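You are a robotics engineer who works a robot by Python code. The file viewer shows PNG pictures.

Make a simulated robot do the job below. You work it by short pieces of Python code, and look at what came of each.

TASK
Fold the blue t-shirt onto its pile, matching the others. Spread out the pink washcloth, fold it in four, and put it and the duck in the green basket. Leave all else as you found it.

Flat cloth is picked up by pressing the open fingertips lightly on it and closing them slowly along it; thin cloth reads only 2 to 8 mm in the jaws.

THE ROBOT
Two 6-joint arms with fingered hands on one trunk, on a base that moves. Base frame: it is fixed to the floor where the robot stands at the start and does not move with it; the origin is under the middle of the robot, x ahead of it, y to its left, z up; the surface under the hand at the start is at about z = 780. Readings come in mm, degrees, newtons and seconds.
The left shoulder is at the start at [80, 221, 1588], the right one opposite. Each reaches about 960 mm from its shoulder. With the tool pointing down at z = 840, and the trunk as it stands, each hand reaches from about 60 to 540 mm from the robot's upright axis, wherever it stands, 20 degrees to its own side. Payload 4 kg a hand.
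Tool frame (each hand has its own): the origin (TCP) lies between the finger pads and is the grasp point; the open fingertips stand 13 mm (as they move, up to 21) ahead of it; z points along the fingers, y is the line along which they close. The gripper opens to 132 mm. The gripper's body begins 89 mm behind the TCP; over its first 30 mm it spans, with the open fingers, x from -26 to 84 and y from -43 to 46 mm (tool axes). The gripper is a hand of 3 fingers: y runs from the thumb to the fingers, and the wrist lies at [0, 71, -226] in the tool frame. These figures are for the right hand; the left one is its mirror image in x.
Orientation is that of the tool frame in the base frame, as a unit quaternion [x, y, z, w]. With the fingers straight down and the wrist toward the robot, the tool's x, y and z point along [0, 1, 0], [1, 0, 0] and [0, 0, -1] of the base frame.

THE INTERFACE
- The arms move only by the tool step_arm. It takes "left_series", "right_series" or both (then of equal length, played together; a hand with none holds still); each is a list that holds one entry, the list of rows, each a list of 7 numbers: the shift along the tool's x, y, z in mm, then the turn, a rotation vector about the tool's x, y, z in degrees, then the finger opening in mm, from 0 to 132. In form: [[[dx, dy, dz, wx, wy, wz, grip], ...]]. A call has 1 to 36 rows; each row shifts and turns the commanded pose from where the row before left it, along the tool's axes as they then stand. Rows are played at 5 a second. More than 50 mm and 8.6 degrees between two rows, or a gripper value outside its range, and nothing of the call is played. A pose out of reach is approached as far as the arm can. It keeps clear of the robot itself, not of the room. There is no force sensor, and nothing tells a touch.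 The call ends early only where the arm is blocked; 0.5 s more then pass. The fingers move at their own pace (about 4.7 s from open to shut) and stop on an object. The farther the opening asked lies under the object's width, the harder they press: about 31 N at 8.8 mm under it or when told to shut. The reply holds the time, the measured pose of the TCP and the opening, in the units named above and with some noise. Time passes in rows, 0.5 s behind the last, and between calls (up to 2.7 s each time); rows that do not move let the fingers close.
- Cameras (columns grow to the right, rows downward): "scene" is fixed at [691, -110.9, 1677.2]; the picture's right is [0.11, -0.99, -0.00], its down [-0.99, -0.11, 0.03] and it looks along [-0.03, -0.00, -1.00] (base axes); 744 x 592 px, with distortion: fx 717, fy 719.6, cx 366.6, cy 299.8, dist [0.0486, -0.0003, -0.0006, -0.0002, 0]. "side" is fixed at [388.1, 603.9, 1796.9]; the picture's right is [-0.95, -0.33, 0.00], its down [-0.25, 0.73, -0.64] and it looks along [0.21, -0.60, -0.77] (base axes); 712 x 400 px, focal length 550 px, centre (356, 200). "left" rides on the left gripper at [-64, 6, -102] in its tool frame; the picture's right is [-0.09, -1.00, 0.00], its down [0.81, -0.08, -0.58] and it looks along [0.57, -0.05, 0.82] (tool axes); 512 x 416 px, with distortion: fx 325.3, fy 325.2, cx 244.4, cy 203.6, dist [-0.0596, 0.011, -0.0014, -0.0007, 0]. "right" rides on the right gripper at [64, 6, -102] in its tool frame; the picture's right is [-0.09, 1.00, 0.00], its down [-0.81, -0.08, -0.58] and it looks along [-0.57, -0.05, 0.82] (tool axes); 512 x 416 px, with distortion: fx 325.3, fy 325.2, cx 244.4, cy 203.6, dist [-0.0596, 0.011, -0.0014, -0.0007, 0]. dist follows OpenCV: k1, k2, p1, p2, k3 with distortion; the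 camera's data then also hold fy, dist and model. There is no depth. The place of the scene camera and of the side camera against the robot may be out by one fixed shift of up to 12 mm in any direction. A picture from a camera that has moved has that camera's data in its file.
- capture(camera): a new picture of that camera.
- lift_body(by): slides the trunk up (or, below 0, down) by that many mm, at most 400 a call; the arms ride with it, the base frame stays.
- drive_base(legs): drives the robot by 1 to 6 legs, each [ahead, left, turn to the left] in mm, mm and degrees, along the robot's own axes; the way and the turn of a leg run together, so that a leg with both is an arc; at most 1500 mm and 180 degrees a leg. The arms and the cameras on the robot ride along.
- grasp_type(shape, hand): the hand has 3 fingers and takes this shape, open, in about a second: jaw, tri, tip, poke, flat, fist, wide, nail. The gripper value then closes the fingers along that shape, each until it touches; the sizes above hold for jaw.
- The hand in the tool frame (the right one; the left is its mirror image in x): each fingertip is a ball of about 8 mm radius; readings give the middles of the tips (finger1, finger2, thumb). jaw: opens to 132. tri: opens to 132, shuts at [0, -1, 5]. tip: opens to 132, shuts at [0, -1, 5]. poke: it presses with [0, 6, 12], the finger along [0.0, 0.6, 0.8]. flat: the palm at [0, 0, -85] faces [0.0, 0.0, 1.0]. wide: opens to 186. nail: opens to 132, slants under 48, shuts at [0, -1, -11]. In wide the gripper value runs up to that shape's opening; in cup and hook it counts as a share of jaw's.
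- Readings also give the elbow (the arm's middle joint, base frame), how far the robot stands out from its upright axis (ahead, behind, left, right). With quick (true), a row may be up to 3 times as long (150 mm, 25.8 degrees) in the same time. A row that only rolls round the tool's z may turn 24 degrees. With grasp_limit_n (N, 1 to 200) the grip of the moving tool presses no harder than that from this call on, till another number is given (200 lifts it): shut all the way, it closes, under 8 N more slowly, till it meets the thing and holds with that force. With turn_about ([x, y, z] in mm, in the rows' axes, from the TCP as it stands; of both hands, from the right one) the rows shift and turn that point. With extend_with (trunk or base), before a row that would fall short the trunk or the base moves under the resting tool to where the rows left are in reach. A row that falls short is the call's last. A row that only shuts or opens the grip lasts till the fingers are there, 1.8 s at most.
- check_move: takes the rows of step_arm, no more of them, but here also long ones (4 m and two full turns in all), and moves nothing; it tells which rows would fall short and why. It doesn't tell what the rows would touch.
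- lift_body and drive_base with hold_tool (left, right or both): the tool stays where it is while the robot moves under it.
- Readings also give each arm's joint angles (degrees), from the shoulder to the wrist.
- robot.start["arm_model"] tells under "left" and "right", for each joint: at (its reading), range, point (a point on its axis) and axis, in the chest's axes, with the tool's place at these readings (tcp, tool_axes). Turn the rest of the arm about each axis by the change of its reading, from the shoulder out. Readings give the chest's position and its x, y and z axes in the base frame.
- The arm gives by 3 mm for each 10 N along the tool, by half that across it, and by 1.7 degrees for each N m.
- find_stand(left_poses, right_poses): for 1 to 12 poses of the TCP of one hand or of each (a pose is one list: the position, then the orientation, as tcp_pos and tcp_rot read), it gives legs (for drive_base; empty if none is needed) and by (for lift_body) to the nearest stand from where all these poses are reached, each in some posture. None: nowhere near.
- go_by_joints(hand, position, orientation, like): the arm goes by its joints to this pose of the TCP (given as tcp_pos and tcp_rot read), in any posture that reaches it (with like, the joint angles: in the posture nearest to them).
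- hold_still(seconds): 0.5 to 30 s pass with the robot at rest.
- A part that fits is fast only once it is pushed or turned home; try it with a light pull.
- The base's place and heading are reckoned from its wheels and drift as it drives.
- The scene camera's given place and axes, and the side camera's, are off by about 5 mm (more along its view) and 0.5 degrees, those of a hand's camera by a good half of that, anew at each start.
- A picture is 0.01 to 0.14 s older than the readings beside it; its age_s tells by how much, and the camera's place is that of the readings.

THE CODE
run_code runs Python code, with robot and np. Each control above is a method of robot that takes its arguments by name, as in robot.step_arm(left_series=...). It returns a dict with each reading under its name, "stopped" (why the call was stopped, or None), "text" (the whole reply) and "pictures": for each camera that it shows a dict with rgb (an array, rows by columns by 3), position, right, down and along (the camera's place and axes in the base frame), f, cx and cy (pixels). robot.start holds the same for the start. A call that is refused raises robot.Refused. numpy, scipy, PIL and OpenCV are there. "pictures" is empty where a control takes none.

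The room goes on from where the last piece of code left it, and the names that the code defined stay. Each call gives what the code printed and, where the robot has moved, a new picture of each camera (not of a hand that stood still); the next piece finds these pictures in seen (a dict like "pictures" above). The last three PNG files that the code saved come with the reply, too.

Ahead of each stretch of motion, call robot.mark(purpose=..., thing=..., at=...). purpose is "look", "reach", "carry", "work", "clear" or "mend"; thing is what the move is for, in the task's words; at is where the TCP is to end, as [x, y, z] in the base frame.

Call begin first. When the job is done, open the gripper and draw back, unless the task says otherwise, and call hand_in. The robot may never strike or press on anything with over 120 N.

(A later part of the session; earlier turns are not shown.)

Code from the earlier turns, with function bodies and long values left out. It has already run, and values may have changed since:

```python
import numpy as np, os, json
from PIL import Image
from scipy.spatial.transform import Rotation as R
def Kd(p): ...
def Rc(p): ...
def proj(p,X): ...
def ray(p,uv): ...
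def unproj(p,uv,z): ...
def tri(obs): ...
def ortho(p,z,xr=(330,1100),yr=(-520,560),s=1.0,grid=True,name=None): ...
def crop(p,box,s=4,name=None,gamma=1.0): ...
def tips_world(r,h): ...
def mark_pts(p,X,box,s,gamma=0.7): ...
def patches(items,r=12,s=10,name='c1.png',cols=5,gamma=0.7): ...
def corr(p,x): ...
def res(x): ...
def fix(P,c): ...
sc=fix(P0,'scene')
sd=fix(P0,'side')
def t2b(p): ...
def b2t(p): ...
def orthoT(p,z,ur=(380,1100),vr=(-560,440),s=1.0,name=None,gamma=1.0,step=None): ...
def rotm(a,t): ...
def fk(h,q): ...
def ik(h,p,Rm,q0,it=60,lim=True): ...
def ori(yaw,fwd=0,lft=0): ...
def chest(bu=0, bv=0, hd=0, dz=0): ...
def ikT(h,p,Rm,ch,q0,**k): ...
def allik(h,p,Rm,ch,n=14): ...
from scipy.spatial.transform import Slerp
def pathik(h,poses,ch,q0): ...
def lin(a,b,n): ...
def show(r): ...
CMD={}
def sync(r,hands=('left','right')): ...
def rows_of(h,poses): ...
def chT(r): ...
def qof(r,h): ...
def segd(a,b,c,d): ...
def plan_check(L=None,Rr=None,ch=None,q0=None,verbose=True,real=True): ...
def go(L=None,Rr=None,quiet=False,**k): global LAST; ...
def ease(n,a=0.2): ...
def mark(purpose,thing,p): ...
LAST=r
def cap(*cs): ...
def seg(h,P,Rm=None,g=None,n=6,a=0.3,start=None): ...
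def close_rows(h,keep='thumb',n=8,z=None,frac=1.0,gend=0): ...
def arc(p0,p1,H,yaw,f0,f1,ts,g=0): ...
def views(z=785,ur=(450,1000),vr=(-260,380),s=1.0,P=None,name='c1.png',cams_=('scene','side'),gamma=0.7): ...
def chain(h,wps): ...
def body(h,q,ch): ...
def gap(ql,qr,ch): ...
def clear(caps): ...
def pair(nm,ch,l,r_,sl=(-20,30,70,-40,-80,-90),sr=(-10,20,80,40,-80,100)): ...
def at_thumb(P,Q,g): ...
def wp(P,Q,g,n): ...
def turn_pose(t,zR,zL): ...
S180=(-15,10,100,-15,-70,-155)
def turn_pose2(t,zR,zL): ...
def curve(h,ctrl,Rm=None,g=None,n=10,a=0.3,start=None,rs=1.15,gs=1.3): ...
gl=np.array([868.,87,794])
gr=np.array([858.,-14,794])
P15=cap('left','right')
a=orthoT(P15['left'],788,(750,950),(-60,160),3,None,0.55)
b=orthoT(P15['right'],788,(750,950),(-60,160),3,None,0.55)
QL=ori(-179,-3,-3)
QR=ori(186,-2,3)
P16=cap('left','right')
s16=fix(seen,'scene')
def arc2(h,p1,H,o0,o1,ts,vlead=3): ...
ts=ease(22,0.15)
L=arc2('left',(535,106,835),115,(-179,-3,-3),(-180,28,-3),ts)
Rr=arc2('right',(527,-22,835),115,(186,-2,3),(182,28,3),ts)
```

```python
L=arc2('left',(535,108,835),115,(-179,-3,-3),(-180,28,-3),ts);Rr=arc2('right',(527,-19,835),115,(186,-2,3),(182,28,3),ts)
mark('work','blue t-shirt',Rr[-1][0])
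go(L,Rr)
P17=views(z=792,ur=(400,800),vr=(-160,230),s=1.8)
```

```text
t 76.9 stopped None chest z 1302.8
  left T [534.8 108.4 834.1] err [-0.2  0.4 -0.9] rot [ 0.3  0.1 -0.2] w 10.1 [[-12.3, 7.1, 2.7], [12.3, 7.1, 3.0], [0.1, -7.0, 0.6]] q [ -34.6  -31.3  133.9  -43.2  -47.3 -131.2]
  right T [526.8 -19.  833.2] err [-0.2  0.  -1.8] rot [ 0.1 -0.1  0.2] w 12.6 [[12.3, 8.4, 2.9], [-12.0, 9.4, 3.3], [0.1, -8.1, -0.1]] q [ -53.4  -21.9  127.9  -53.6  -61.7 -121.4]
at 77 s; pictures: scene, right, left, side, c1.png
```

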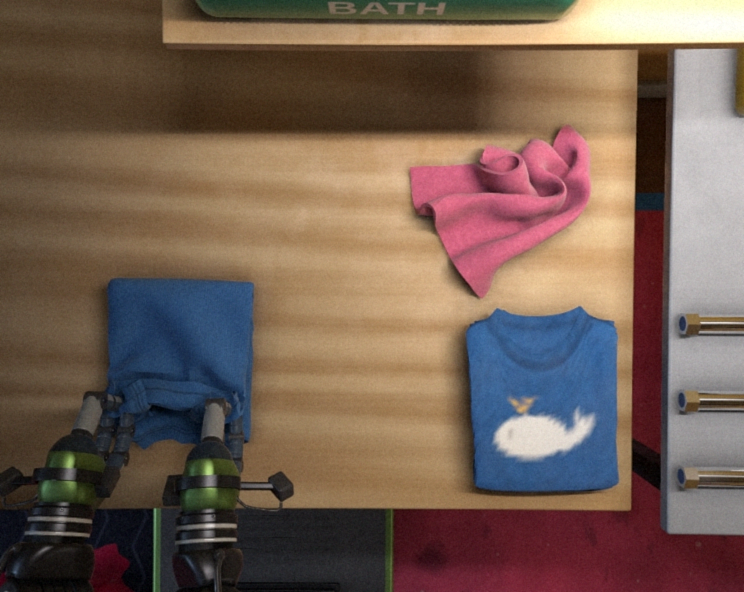

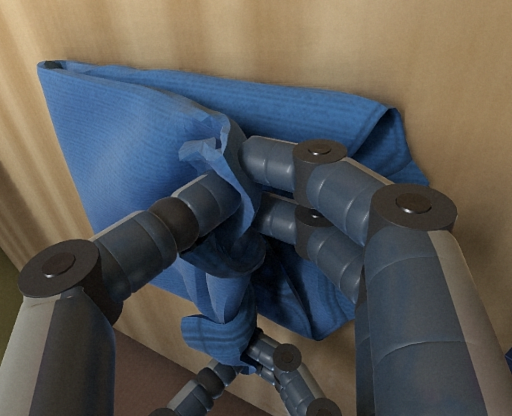

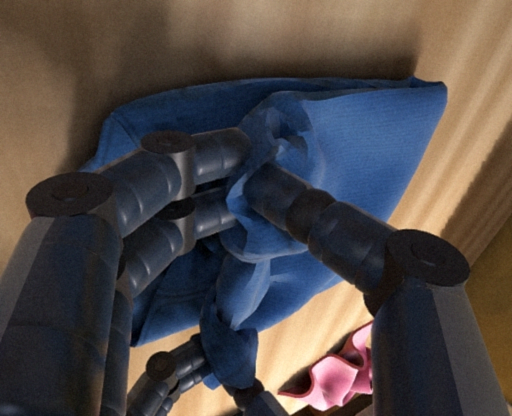

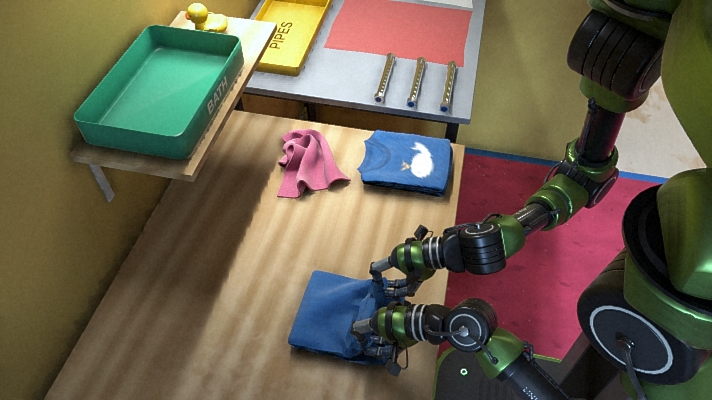

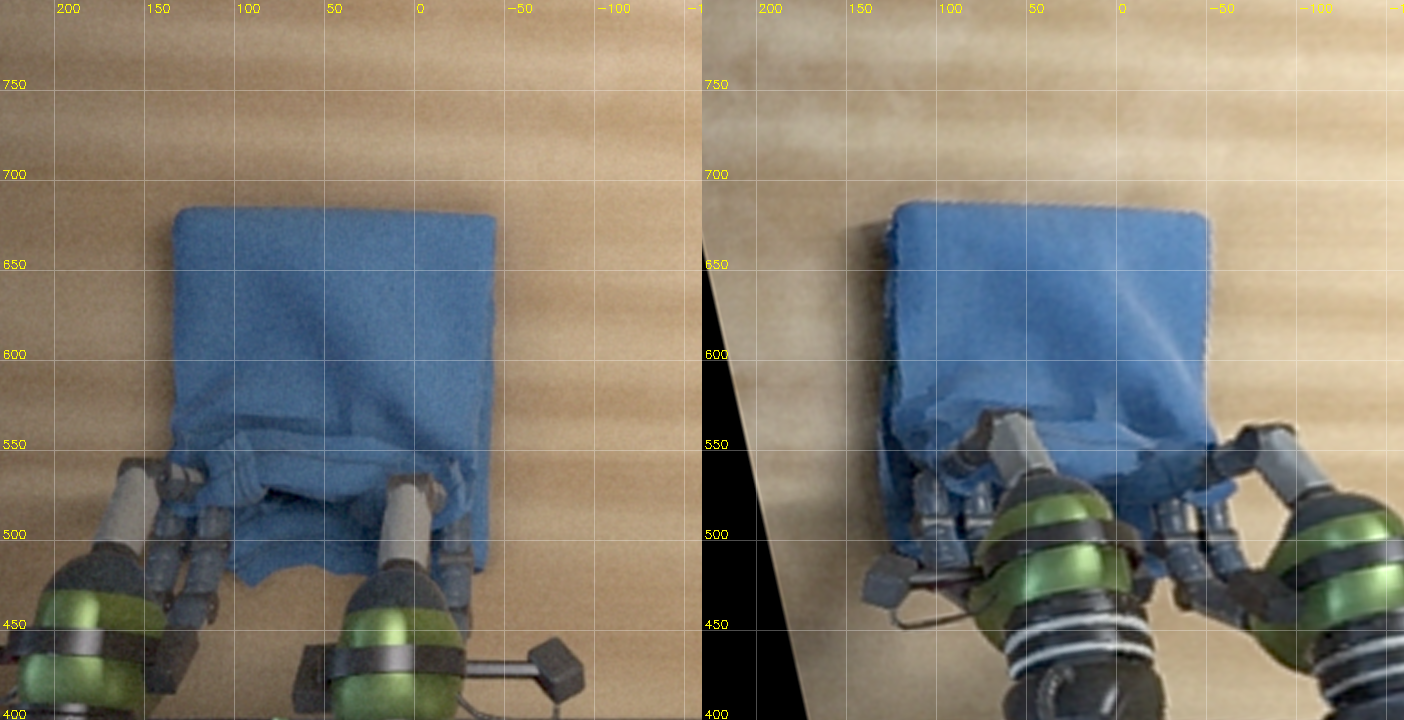

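```python
def rel(h,u,v,yaw,lf):
    return chain(h,[((u-3,v,821),ori(yaw,18,lf),0,3),wp((u+5,v,823),ori(yaw,4,lf),20,3),wp((u+6,v,821),ori(yaw,-8,lf),32,3),wp((u+2,v,818),ori(yaw,-12,lf),32,1),wp((u-28,v,814),ori(yaw,-14,lf),32,3),wp((u-58,v,810),ori(yaw,-14,lf),32,3),wp((u-66,v,826),ori(yaw,-10,lf),32,2),wp((u-50,v,856),ori(yaw,-5,lf),34,3)])
L=rel('left',535,106,-180,-3);Rr=rel('right',527,-18,182,3)
plan_check(L,Rr,real=False)
mark('work','blue t-shirt',Rr[-1][0])
go(L,Rr)
P18=views(z=797,ur=(400,800),vr=(-160,230),s=1.8)
```

```text
left n 21 ikerr 0.0 qmin [ -32.8  -29.3  128.6  -37.4  -93.5 -160.4] qmax [ -20.3   -9.2  142.6   -7.1  -49.8 -136.1] dq 6 {'shelf': 333, 'box': 137, 'table': 41} step 10.5 4.7
right n 21 ikerr 0.0 qmin [ -51.1  -20.3  123.7  -48.3  -95.7 -149.7] qmax [ -34.9   -4.2  136.5  -12.1  -63.  -125.7] dq 6 {'shelf': 317, 'box': 364, 'table': 41} step 10.5 4.7
arm-arm 43 at row 6
t 81.6 stopped None chest z 1302.8
  left T [459.4 106.8 861.2] err [-0.   0.5 -1.3] rot [ 0.4 -0.1 -0.3] w 32.9 [[-12.3, 25.0, 5.0], [11.7, 25.0, 4.8], [0.1, -25.5, 3.7]] q [ -28.6  -19.9  143.   -14.1  -90.4 -154.9]
  right T [451.1 -19.4 860.1] err [-0.4 -0.2 -2.4] rot [-0.2  0.2  0.2] w 32.9 [[11.8, 25.6, 4.7], [-11.8, 24.8, 6.3], [0.1, -26.1, 4.1]] q [ -45.9  -12.   136.6  -21.5  -95.7 -143. ]
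at 82 s; pictures: scene, right, left, side, c1.png
```

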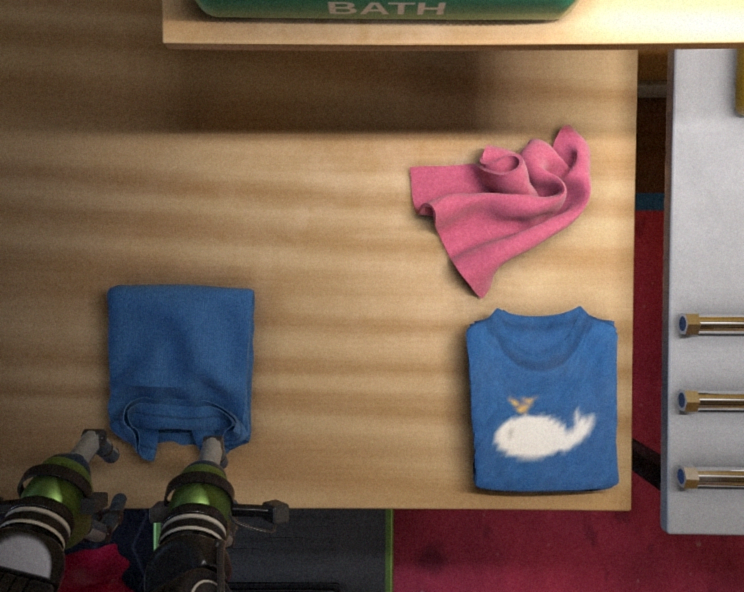

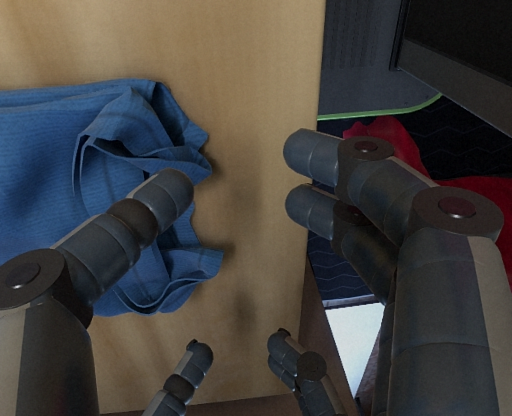

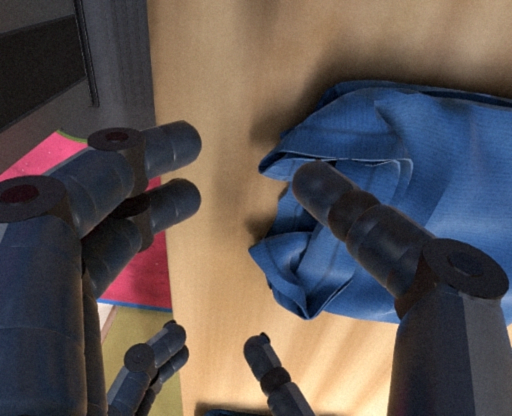

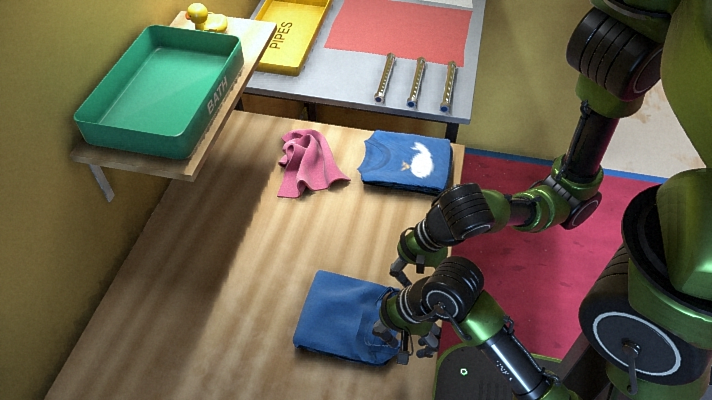

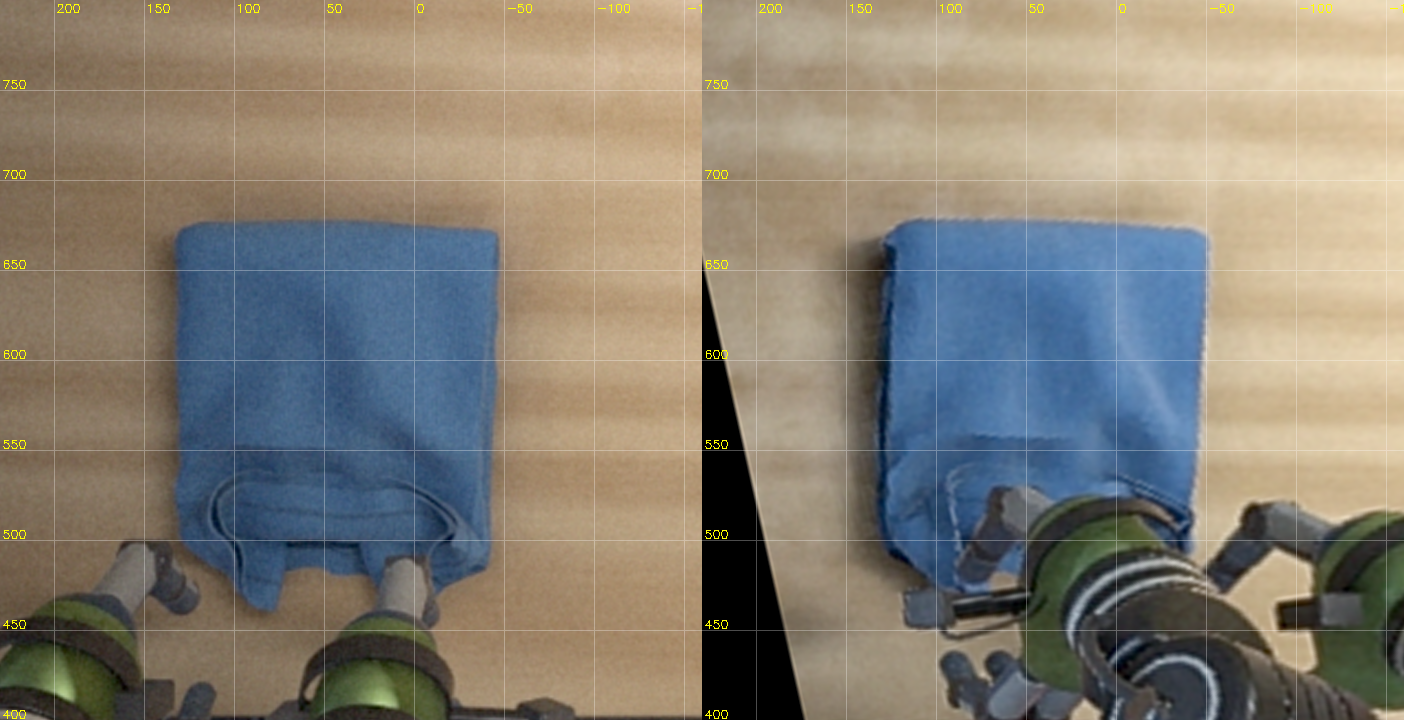

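```python
P18.update(cap('left','right'))
Image.fromarray(np.hstack([crop(P18['right'],(0,60,250,340),3,None,0.6),crop(P18['left'],(240,60,490,340),3,None,0.6)])).save('c1.png')
crop(P18['scene'],(95,270,275,480),5,'c2.png',0.6)
ims=[]
for z in (800,810,820):
    ims.append(np.hstack([orthoT(P18[c],z,(450,600),(-60,150),2.2,None,0.6) for c in ('scene','left','right')]))
Image.fromarray(np.vstack(ims)).save('c3.png')
```

```text
at 82 s; pictures: c1.png, c2.png, c3.png
```

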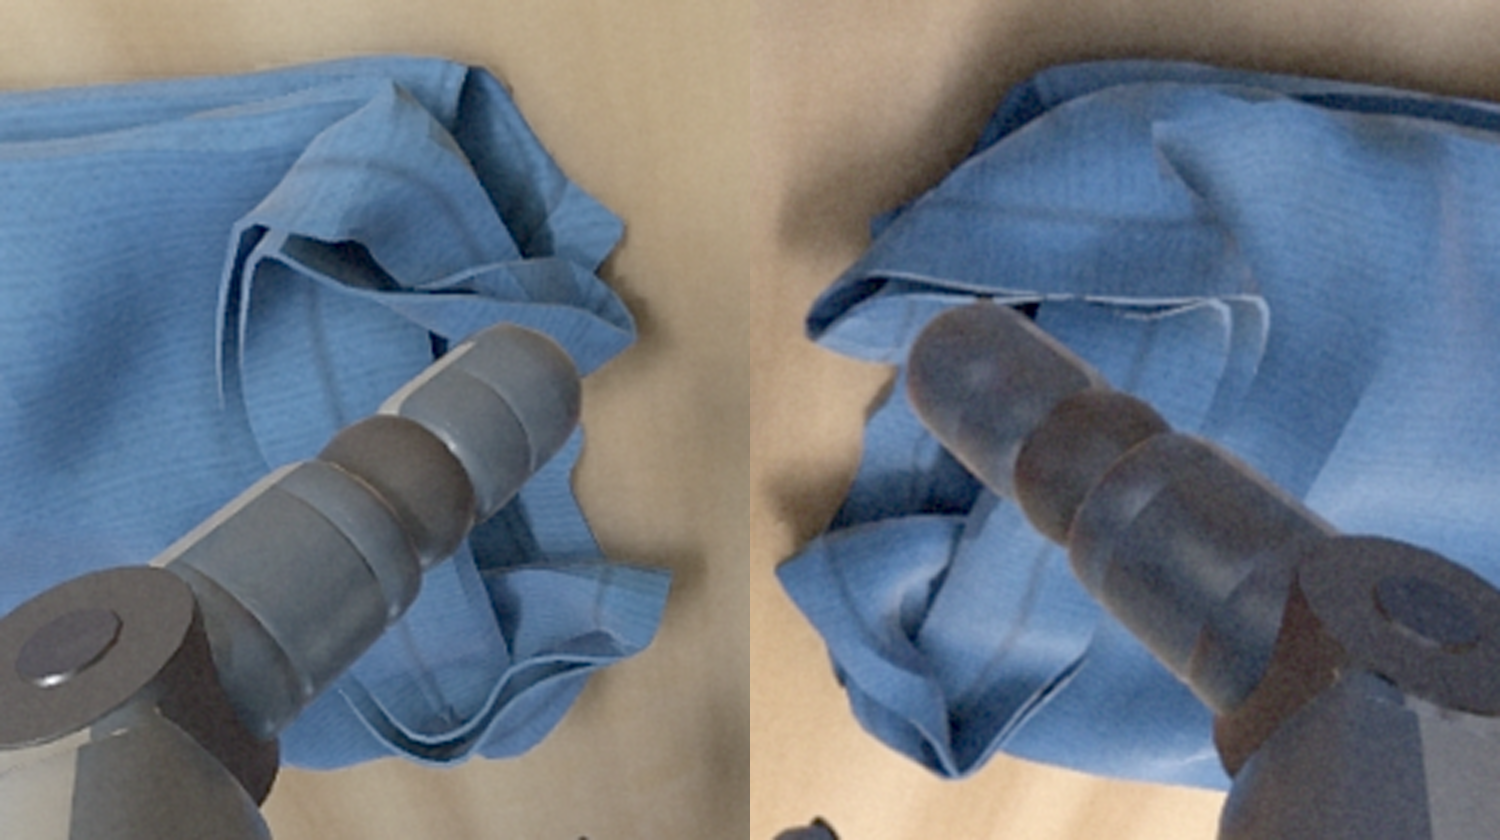

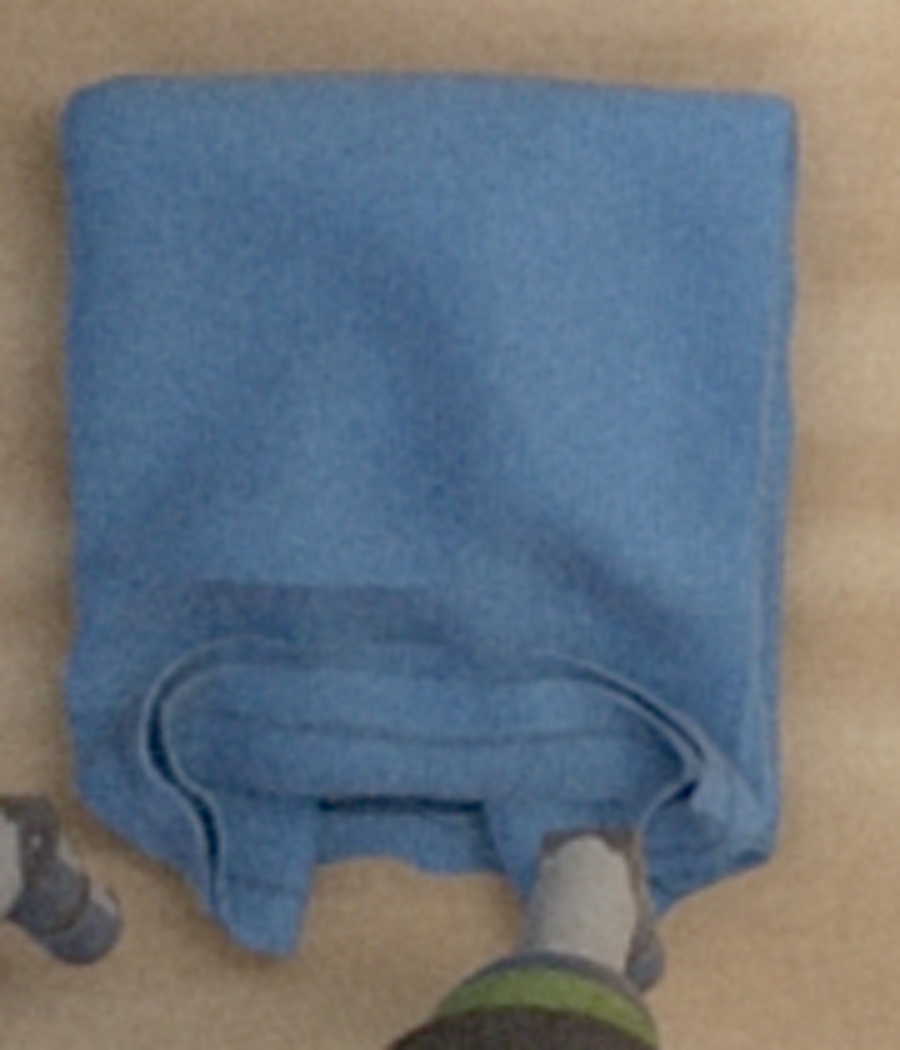

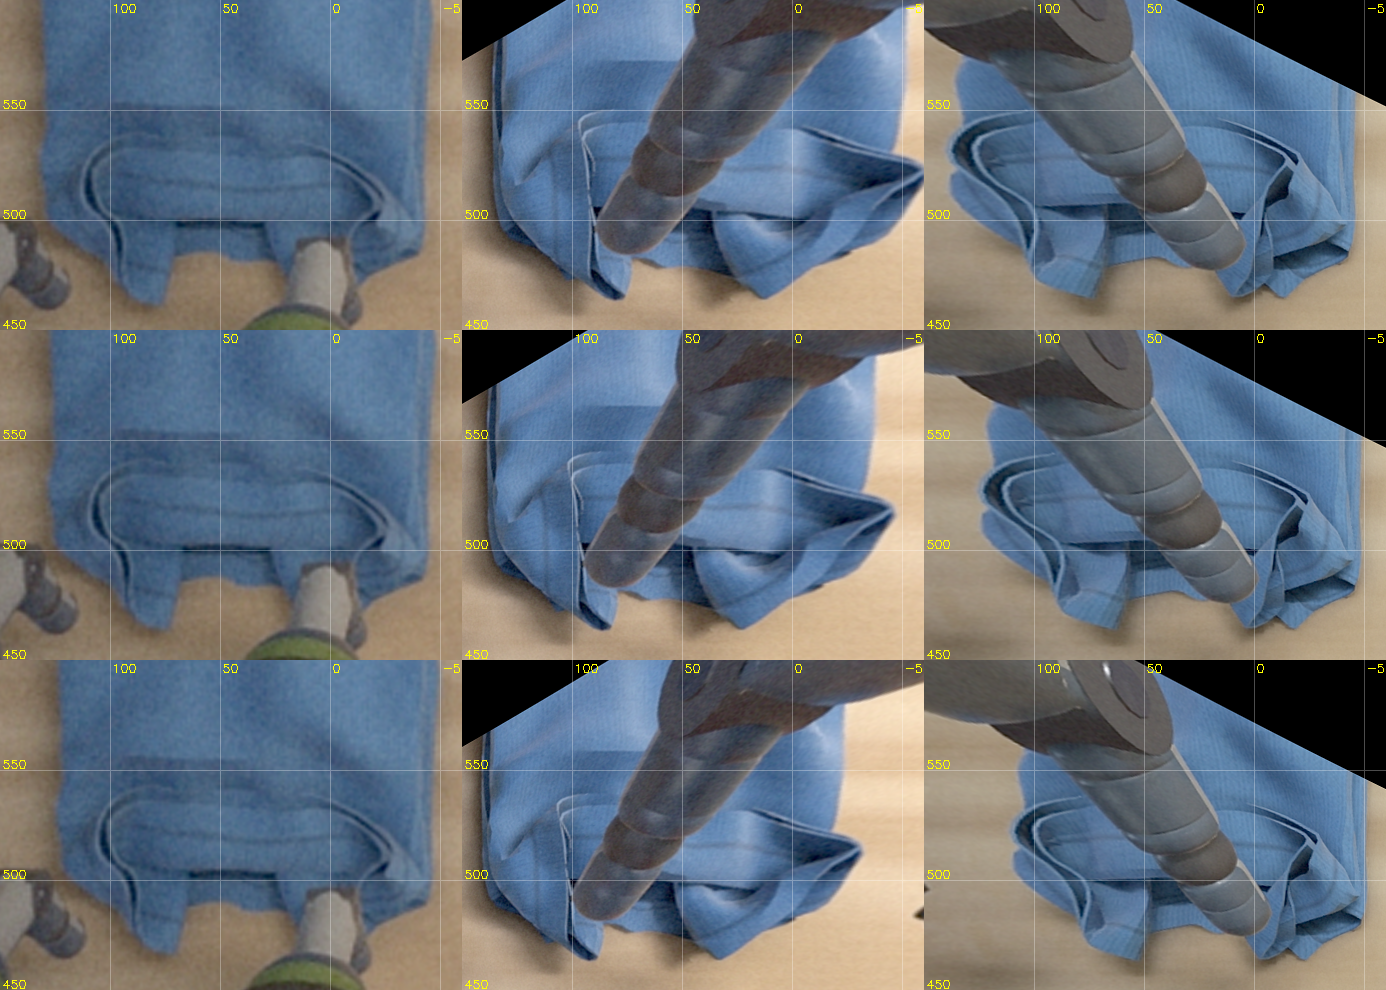

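```python
Q=ori(184,-15,6)
Rr=curve('right',[at_thumb((520,30,868),Q,32),at_thumb((562,40,856),Q,32),at_thumb((558,40,824),Q,32)],Q,32,n=7,a=0.3)
sv=CMD['right'];CMD['right']=list(Rr[-1])
Rr+=chain('right',[wp((535,40,817),Q,32,2),wp((520,40,811),Q,32,2),wp((500,40,804),Q,32,2),wp((480,40,800),Q,32,2),wp((456,40,799),Q,32,2),wp((448,38,815),Q,32,2),wp((468,20,852),ori(184,-8,4),32,3)])
CMD['right']=sv
L=curve('left',[(520,170,880),(640,135,880),(645,118,850)],ori(-180,0,-5),36,n=len(Rr),a=0.3)
L=curve('left',[(520,175,880),(640,150,880),(645,125,855)],ori(-180,0,-6),36,n=12,a=0.3);L+=[L[-1]]*(len(Rr)-12)
plan_check(L,Rr)
```

```text
left n 22 ikerr 0.0 qmin [ -27.1  -19.2  119.3  -13.1  -90.6 -169.2] qmax [  -9.1    2.6  142.6   -1.6  -81.7 -155.6] dq 4 {'shelf': 249, 'box': 125, 'table': 90} step 24.9 0.8
right n 22 ikerr 0.1 qmin [ -48.8  -10.4  114.8  -20.4  -99.6 -147.9] qmax [ -36.5    5.2  135.8   -8.2  -92.7 -137.1] dq 6 {'shelf': 281, 'box': 321, 'table': 40} step 24.9 2.5
arm-arm 42 at row 1
every row is in reach
left fingertips at the last pose, as now bent (base frame): [[601.0, 205.0, 848.0], [603.0, 182.0, 850.0], [653.0, 199.0, 850.0]]
right fingertips at the last pose, as now bent (base frame): [[417.0, 51.0, 855.0], [413.0, 75.0, 856.0], [465.0, 73.0, 850.0]]
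at 82 s; pictures: scene, side
```

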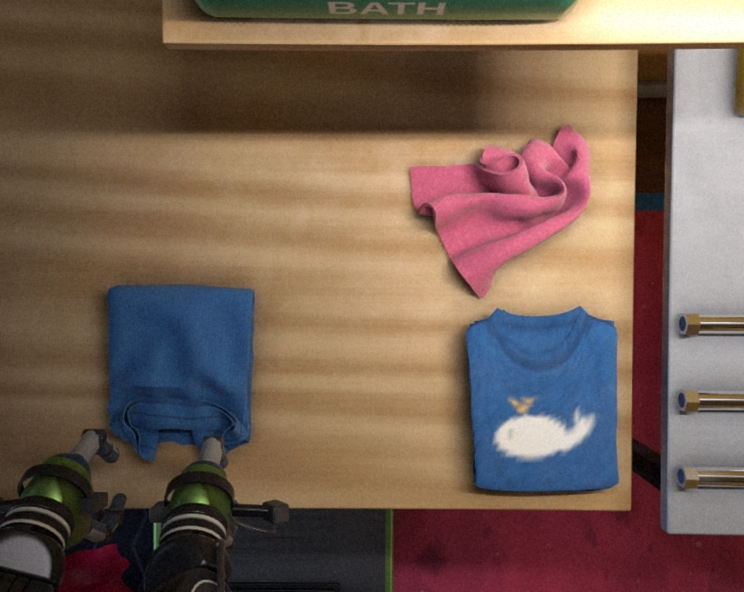

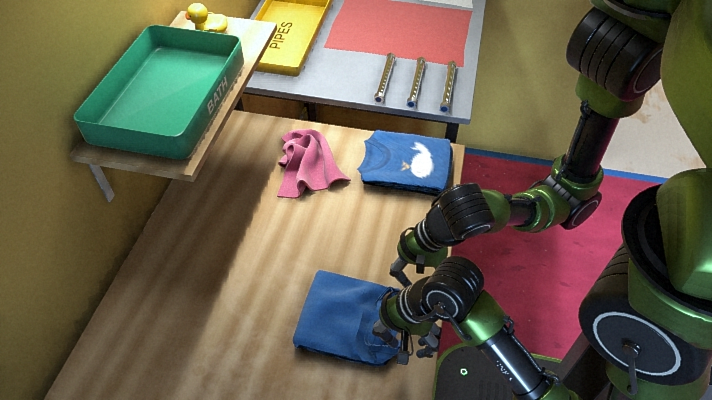

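```python
mark('mend','blue t-shirt',Rr[16][0])
Lrest,Rrest=L[13:],Rr[13:]
go(L[:13],Rr[:13])
P19=views(z=800,ur=(400,750),vr=(-120,200),s=2.2)
```

```text
t 84.6 stopped None chest z 1302.8
  left T [645.4 124.2 854. ] err [ 0.4 -0.8 -1. ] rot [ 0.5 -0.  -0.5] w 34.6 [[-12.2, 25.7, 4.9], [11.7, 25.0, 4.8], [0.1, -27.1, 3.8]] q [ -11.7    2.2  119.9   -3.2  -81.8 -167.3]
  right T [477.5  37.2 812.1] err [ 0.5 -0.3 -2.3] rot [-0.3 -0.3 -0.1] w 31.1 [[12.1, 24.1, 5.4], [-11.8, 24.5, 6.8], [-0.6, -24.9, 4.0]] q [ -43.1   -3.4  120.3  -11.5  -92.7 -141.6]
at 85 s; pictures: scene, right, left, side, c1.png
```

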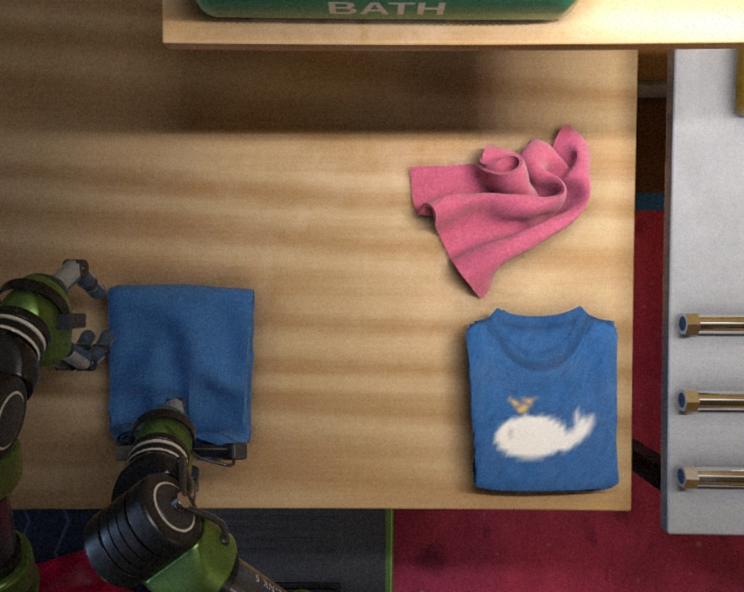

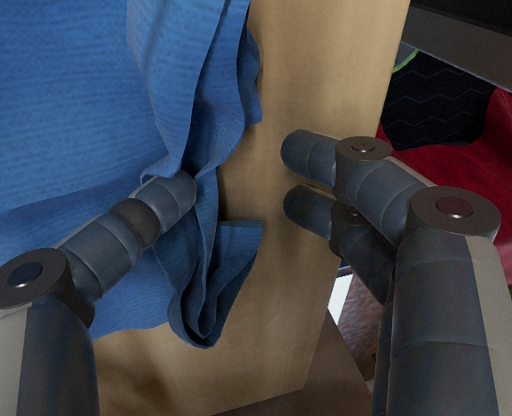

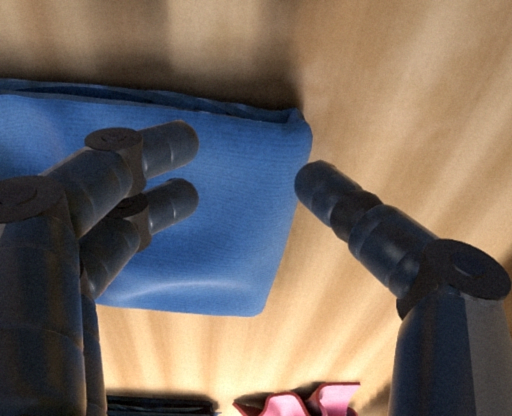

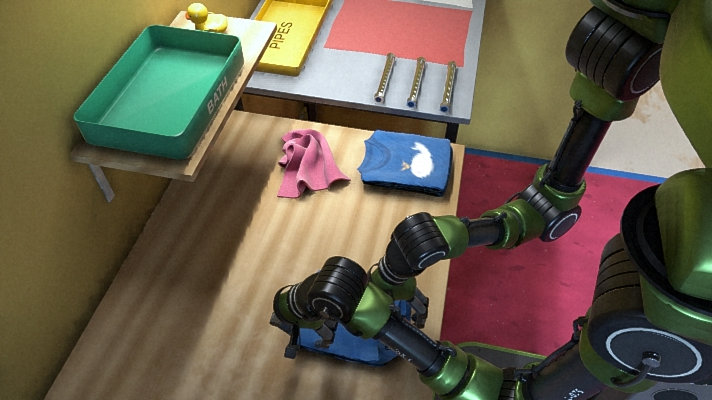

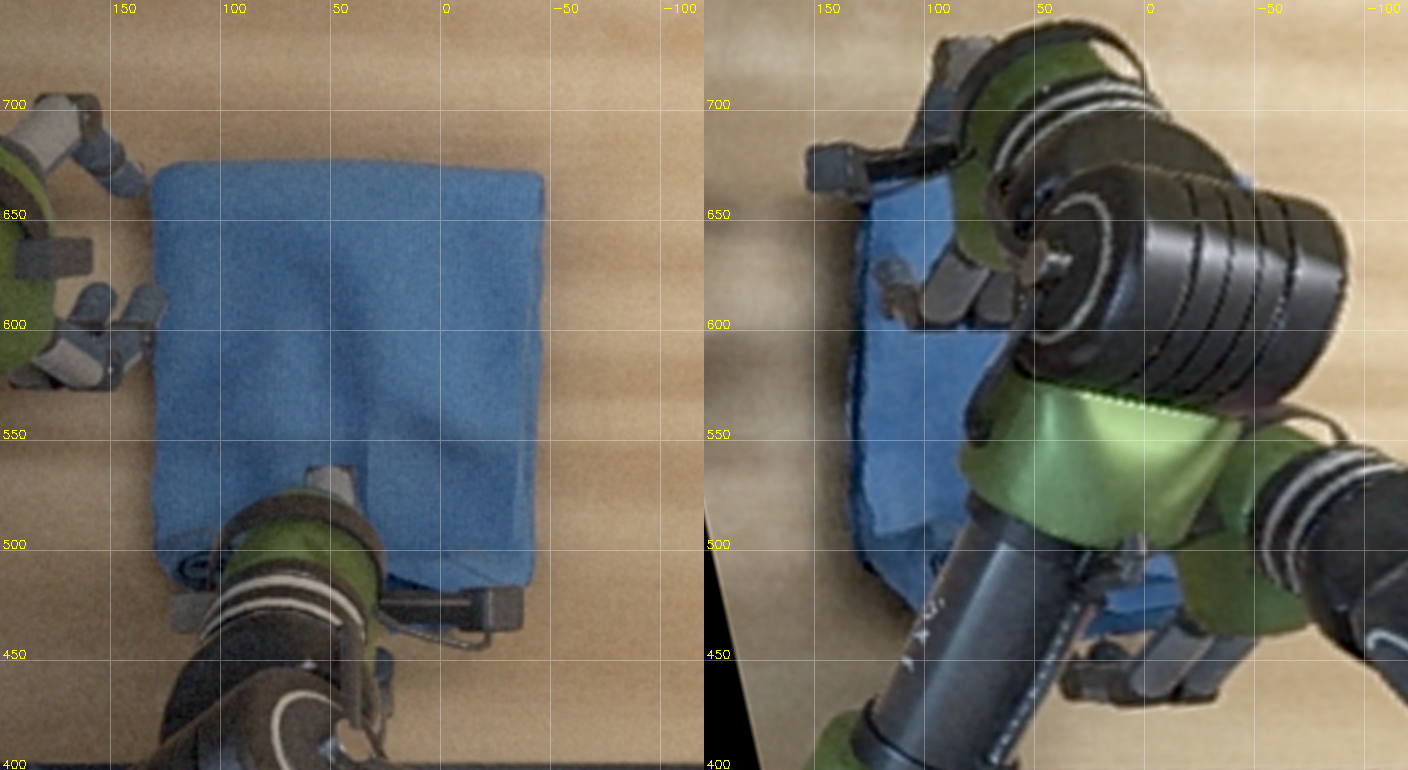

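```python
Rr=chain('right',[wp((480,40,802),Q,32,2),wp((452,40,801),Q,32,3),wp((444,38,816),Q,32,2),wp((462,20,852),ori(184,-8,4),32,3)])
sv=CMD['right'];CMD['right']=list(Rr[-1])
Rr+=curve('right',[(500,-20,875),(645,-24,870),(645,-24,850)],ori(184,0,2),36,n=8,a=0.4);CMD['right']=sv
plan_check(None,Rr,real=False)
go(None,Rr[:10]);mark('reach','blue t-shirt',(645,-24,803));go(None,Rr[10:])
P20=views(z=800,ur=(400,750),vr=(-120,200),s=2.2)
```

```text
right n 18 ikerr 0.1 qmin [ -49.9   -8.5  112.3  -19.9  -98.1 -158.9] qmax [ -27.2    7.7  133.5  -11.1  -82.  -136.6] dq 5 {'shelf': 204, 'box': 321, 'table': 42} step 45.3 2.4
arm-arm 73 at row 16
t 88.5 stopped None chest z 1302.8
  right T [438.4  17.4 857.2] err [ 0.5 -0.5 -2.4] rot [-0.1  0.2 -0.1] w 31.1 [[12.1, 24.1, 5.4], [-11.8, 24.5, 6.8], [-0.6, -24.9, 4.0]] q [ -50.3   -8.7  133.4  -20.1  -98.1 -139.8]
t 90.5 stopped None chest z 1302.8
  right T [645.9 -24.2 848.6] err [ 0.9 -0.2 -1.4] rot [-0.4  0.1  0.2] w 34.3 [[12.1, 26.7, 4.7], [-12.2, 25.3, 5.4], [-0.3, -26.4, 4.2]] q [ -27.6    7.5  112.6  -13.7  -82.2 -159. ]
at 91 s; pictures: scene, right, side, c1.png
```

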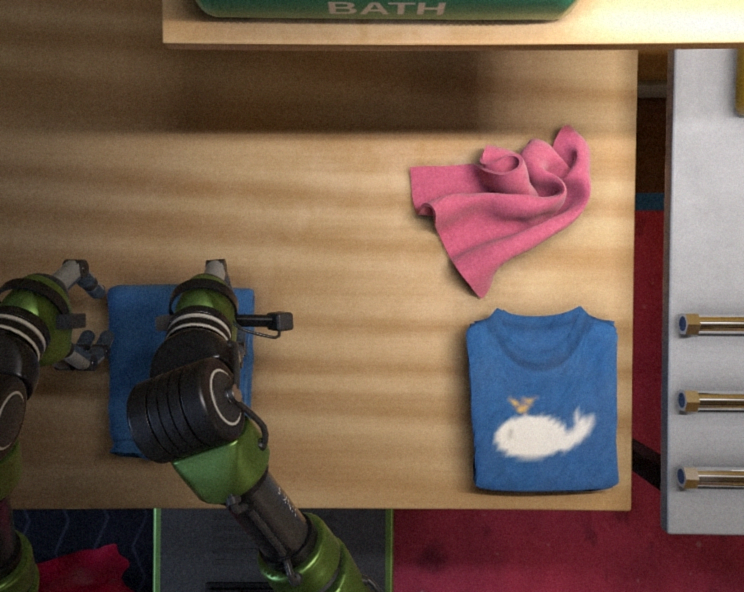

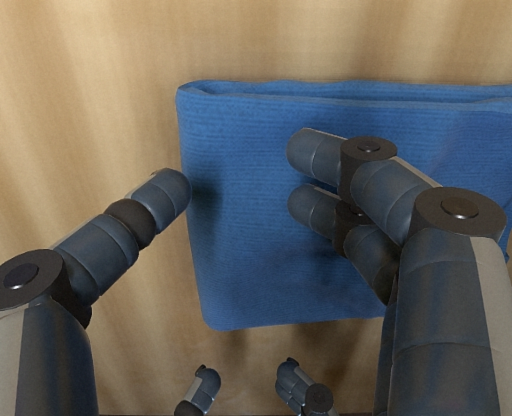

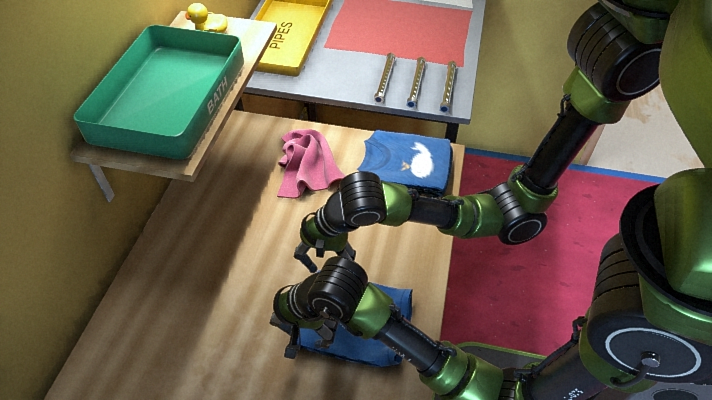

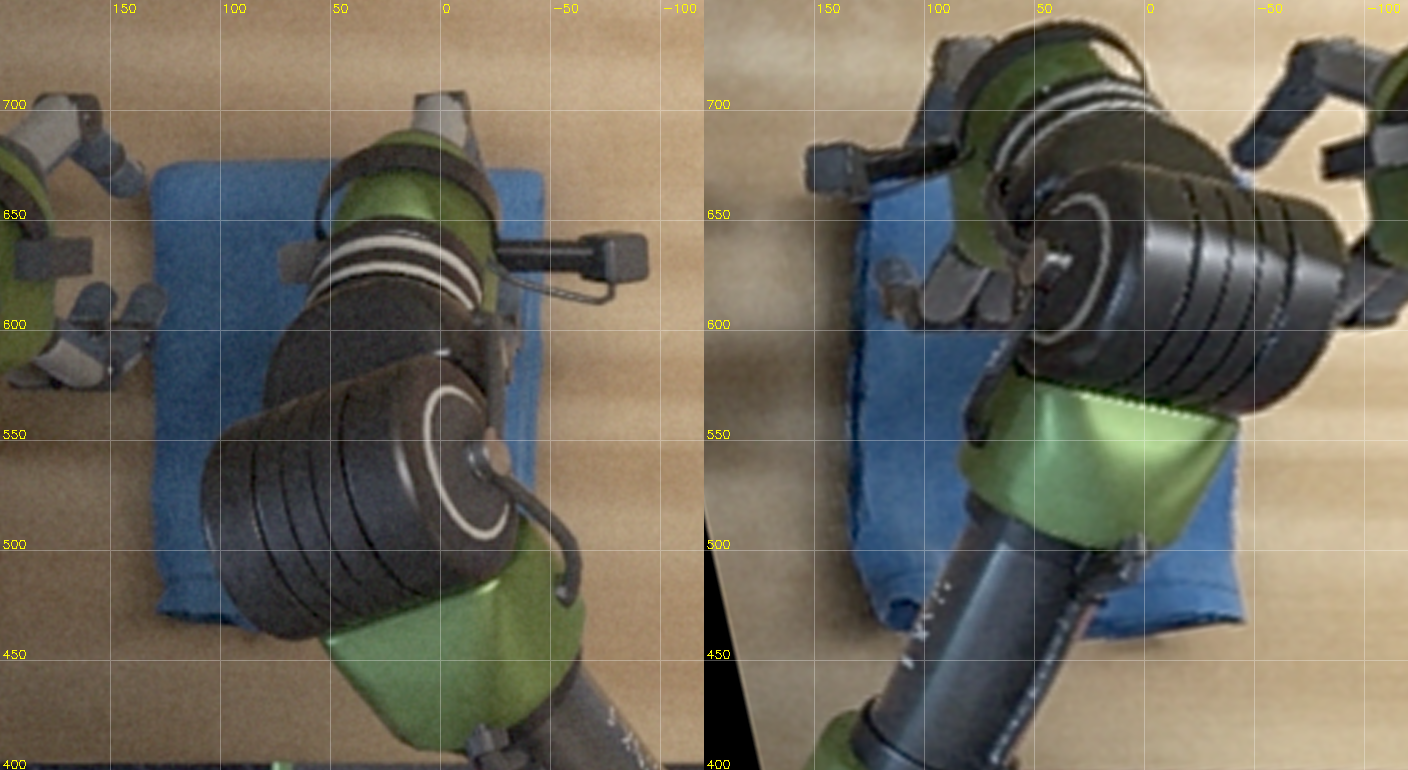

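```python
P20.update(cap('left','right'))
print('R',b2t(unproj(P20['right'],[(177,95),(186,200),(205,322),(300,81),(300,100)],792)))
print('L',b2t(unproj(P20['left'],[(311,135),(296,200),(263,312),(150,97),(150,108)],792)))
print('S',b2t(unproj(P20['scene'],[(108,292),(140,285),(245,288),(255,295)],792)))
print('floor edge right',b2t(unproj(sd,[(470,155),(590,166),(680,180)],0)), 'neighbour table',b2t(unproj(sc,[(668,533),(744,535)],790)),b2t(unproj(sd,[(473,118),(452,122)],790)))
for base in ((140,0,0,-285),(40,-380,0,-285),(60,-330,0,-285),(60,-330,0,-200)):
    ch=chest(*base);print(base)
    if base[1]==0:
        for z,f in ((900,10),(1060,20),(1075,25)): pair('lift',ch,((560,110,z),(-180,f,-3)),((560,-24,z),(182,f,3)),S180,S180)
        continue
    vc=-402
    for u,z,f in ((640,1060,20),(560,980,30),(480,880,40),(440,835,45)):
        pair('lay %d'%u,ch,((u,vc+67,z),(-180,f,-3)),((u,vc-67,z),(180,f,3)),S180,S180)
```

```text
R [[677.7 -40.8 792. ]
 [681.1  21.7 792. ]
 [681.6 147.6 792. ]
 [618.9 -46.3 792. ]
 [618.2 -37.2 792. ]]
L [[681.3 115.7 792. ]
 [681.8  69.6 792. ]
 [677.2 -63.7 792. ]
 [596.1 129.7 792. ]
 [595.5 123.8 792. ]]
S [[667.8 133.2 792. ]
 [676.5  94.1 792. ]
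 [673.1 -35.1 792. ]
 [664.5 -47.4 792. ]]
floor edge right [[  321.5 -1276.      0. ]
 [ -210.2 -1325.6     0. ]
 [ -592.7 -1325.6     0. ]] neighbour table [[ 372.3 -558.2  790. ]
 [ 371.3 -649.7  790. ]] [[ 386.2 -614.2  790. ]
 [ 440.2 -585.6  790. ]]
(140, 0, 0, -285)
lift         L [ -23  -11  140  -16  -80 -160] 0 R [ -38   -5  133  -25  -84 -151] 0 gap 50 (2, 2) box 138
lift         L [ -27    6  147  -22 -103 -169] 64 R [ -42   11  147  -34 -103 -164] 2 gap 36 (2, 2) box 142
lift         L [ -29    4  147  -24  -99 -169] 86 R [ -45   11  147  -37  -99 -164] 17 gap 24 (2, 2) box 142
(40, -380, 0, -285)
lay 640      L [ -24   26  121  -18  -89 -165] 0 R [ -18   24  124  -13  -89 -169] 0 gap 44 (2, 2) box 530
lay 560      L [ -32    1  133  -30  -70 -155] 0 R [ -24   -2  136  -23  -68 -160] 0 gap 44 (2, 2) box 530
lay 480      L [ -45  -22  129  -61  -51 -119] 0 R [ -37  -27  132  -56  -43 -123] 0 gap 54 (2, 2) box 492
lay 440      L [-56 -28 123 -80 -55 -97] 0 R [-47 -34 126 -81 -46 -95] 0 gap 64 (2, 2) box 459
(60, -330, 0, -285)
lay 640      L [ -31   26  120  -25  -90 -161] 0 R [ -11   21  130   -8  -91 -172] 2 gap 45 (2, 2) box 476
lay 560      L [ -41    3  131  -38  -73 -149] 0 R [ -16   -7  142  -14  -66 -166] 0 gap 45 (2, 2) box 476
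lay 480      L [ -56  -17  126  -67  -61 -115] 0 R [ -26  -35  137  -49  -33 -128] 0 gap 54 (2, 2) box 433
lay 440      L [-67 -22 119 -81 -66 -97] 0 R [-38 -42 129 -85 -36 -90] 0 gap 66 (2, 2) box 402
(60, -330, 0, -200)
lay 640      L [ -31   17  116  -25  -78 -156] 0 R [ -11   10  126   -8  -77 -170] 0 gap 45 (2, 2) box 476
lay 560      L [ -41   -4  122  -42  -61 -138] 0 R [ -16  -15  133  -17  -49 -160] 0 gap 47 (2, 2) box 476
lay 480      L [-56 -19 113 -75 -56 -99] 0 R [ -26  -34  122  -71  -26 -104] 0 gap 63 (2, 2) box 429
lay 440      L [-67 -21 104 -88 -65 -82] 0 R [ -38  -38  113 -102  -37  -69] 0 gap 63 (2, 2) box 407
at 91 s; pictures: none, as the robot has not moved
```

```python
QL=ori(-180,-10,-2);QR=ori(182,-10,2)
L=curve('left',[(668,110,835),(667,110,800.5)],QL,29,n=7,a=0.4);Rr=curve('right',[(666,-22,835),(665,-22,801)],QR,29,n=7,a=0.4)
plan_check(L,Rr,real=False)
mark('reach','blue t-shirt',(665,-22,801))
go(L,Rr)
P21=cap('left','right')
Image.fromarray(np.hstack([crop(P21['left'],(100,40,400,340),2,None,0.65),crop(P21['right'],(100,40,400,340),2,None,0.65)])).save('c1.png')
```

```text
left n 7 ikerr 0.1 qmin [ -13.7    3.   102.6   -5.4  -84.  -166.9] qmax [ -11.6    9.9  118.8   -3.1  -82.  -166.2] dq 4 {'shelf': 217, 'box': 128, 'table': 36} step 15.0 2.9
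right n 7 ikerr 0.1 qmin [ -27.     8.1   97.3  -13.   -83.4 -159. ] qmax [ -24.3   13.8  111.7   -9.1  -82.2 -158.1] dq 4 {'shelf': 182, 'box': 362, 'table': 36} step 13.1 2.8
arm-arm 40 at row 6
t 92.5 stopped None chest z 1302.9
  left T [667.1 110.  799.5] err [ 0.1 -0.  -1. ] rot [ 0.3  0.  -0.1] w 28.3 [[-12.7, 22.2, 6.5], [12.2, 23.0, 5.1], [-0.1, -24.0, 3.7]] q [ -13.9    9.3  103.2   -5.6  -82.9 -166.2]
  right T [665.7 -22.5 799.9] err [ 0.7 -0.5 -1.1] rot [-0.4  0.1  0.1] w 30.1 [[12.0, 21.6, 5.8], [-12.5, 21.4, 5.2], [-0.1, -23.8, 4.2]] q [ -24.7   13.5   97.7   -9.7  -82.5 -158. ]
at 92 s; pictures: scene, right, left, side, c1.png
```

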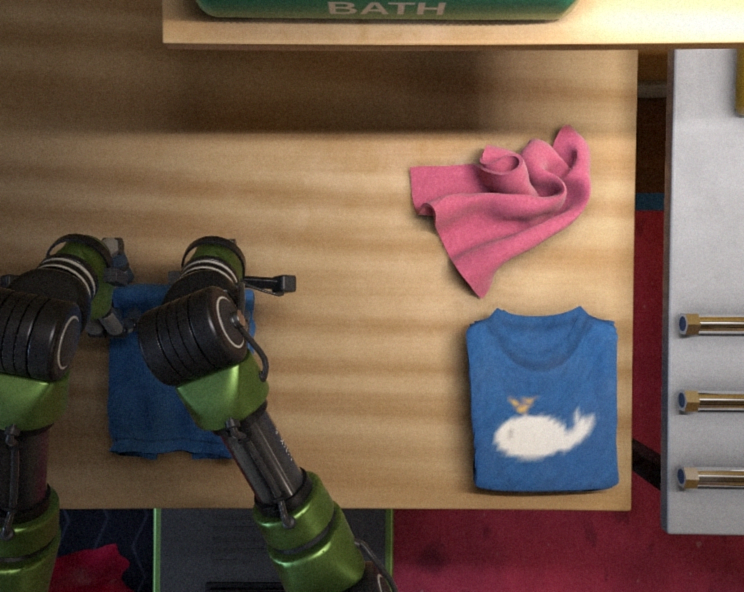

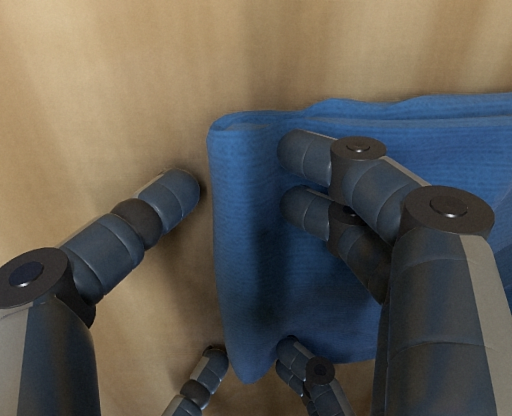

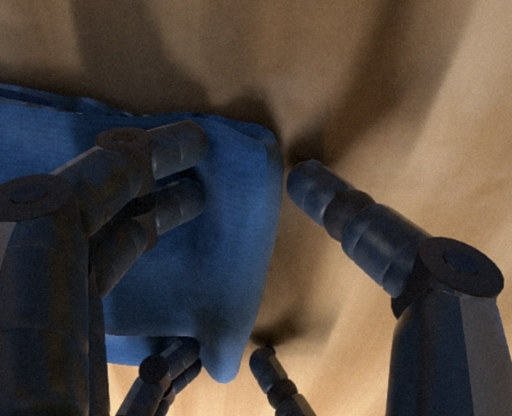

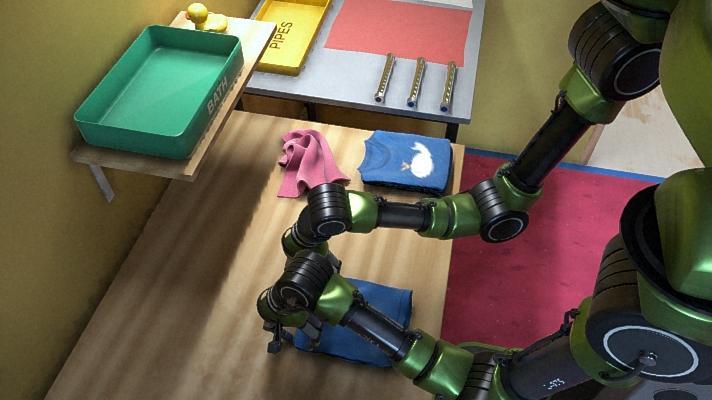

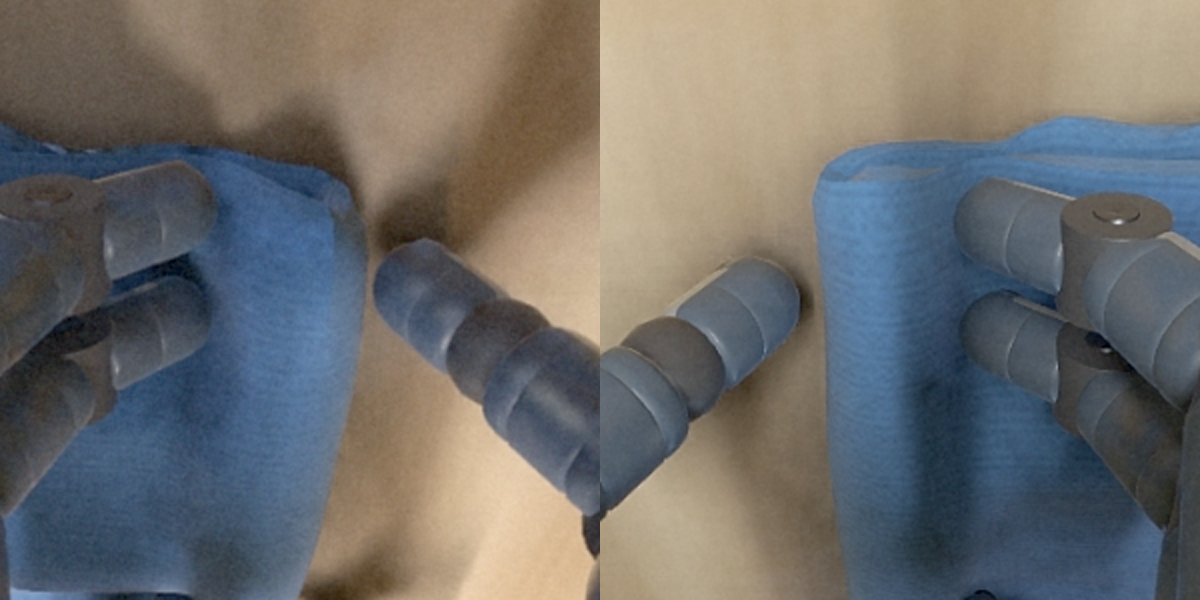

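```python
L=close_rows('left','fingers',n=8,frac=0.9);Rr=close_rows('right','fingers',n=8,frac=0.9)
L=[(p+[0,0,-2.5*min(1,(i+1)/5)],ori(-180,-10-3*min(1,(i+1)/5),-2),g) for i,(p,_,g) in enumerate(L)]
Rr=[(p+[0,0,-2.5*min(1,(i+1)/5)],ori(182,-10-3*min(1,(i+1)/5),2),g) for i,(p,_,g) in enumerate(Rr)]
go(L,Rr)
P21=cap('left','right')
Image.fromarray(np.hstack([crop(P21['left'],(100,40,400,340),2,None,0.65),crop(P21['right'],(100,40,400,340),2,None,0.65)])).save('c1.png')
```

```text
t 94.5 stopped None chest z 1302.8
  left T [655.1 109.3 797.8] err [ 1.1 -0.7 -0.2] rot [ 0.1 -0.  -0.1] w 17.1 [[-11.9, 12.7, 2.7], [12.5, 10.9, 3.8], [0.0, -9.5, 0.0]] q [ -13.8    9.4  103.    -4.8  -85.7 -166.2]
  right T [653.3 -22.6 798.4] err [ 1.4 -0.1 -0.1] rot [-0.1  0.   0.1] w 16.8 [[12.2, 10.2, 3.3], [-11.5, 11.0, 2.9], [-0.1, -8.6, 0.0]] q [ -24.5   13.4   97.8   -8.2  -85.1 -158. ]
at 94 s; pictures: scene, right, left, side, c1.png
```

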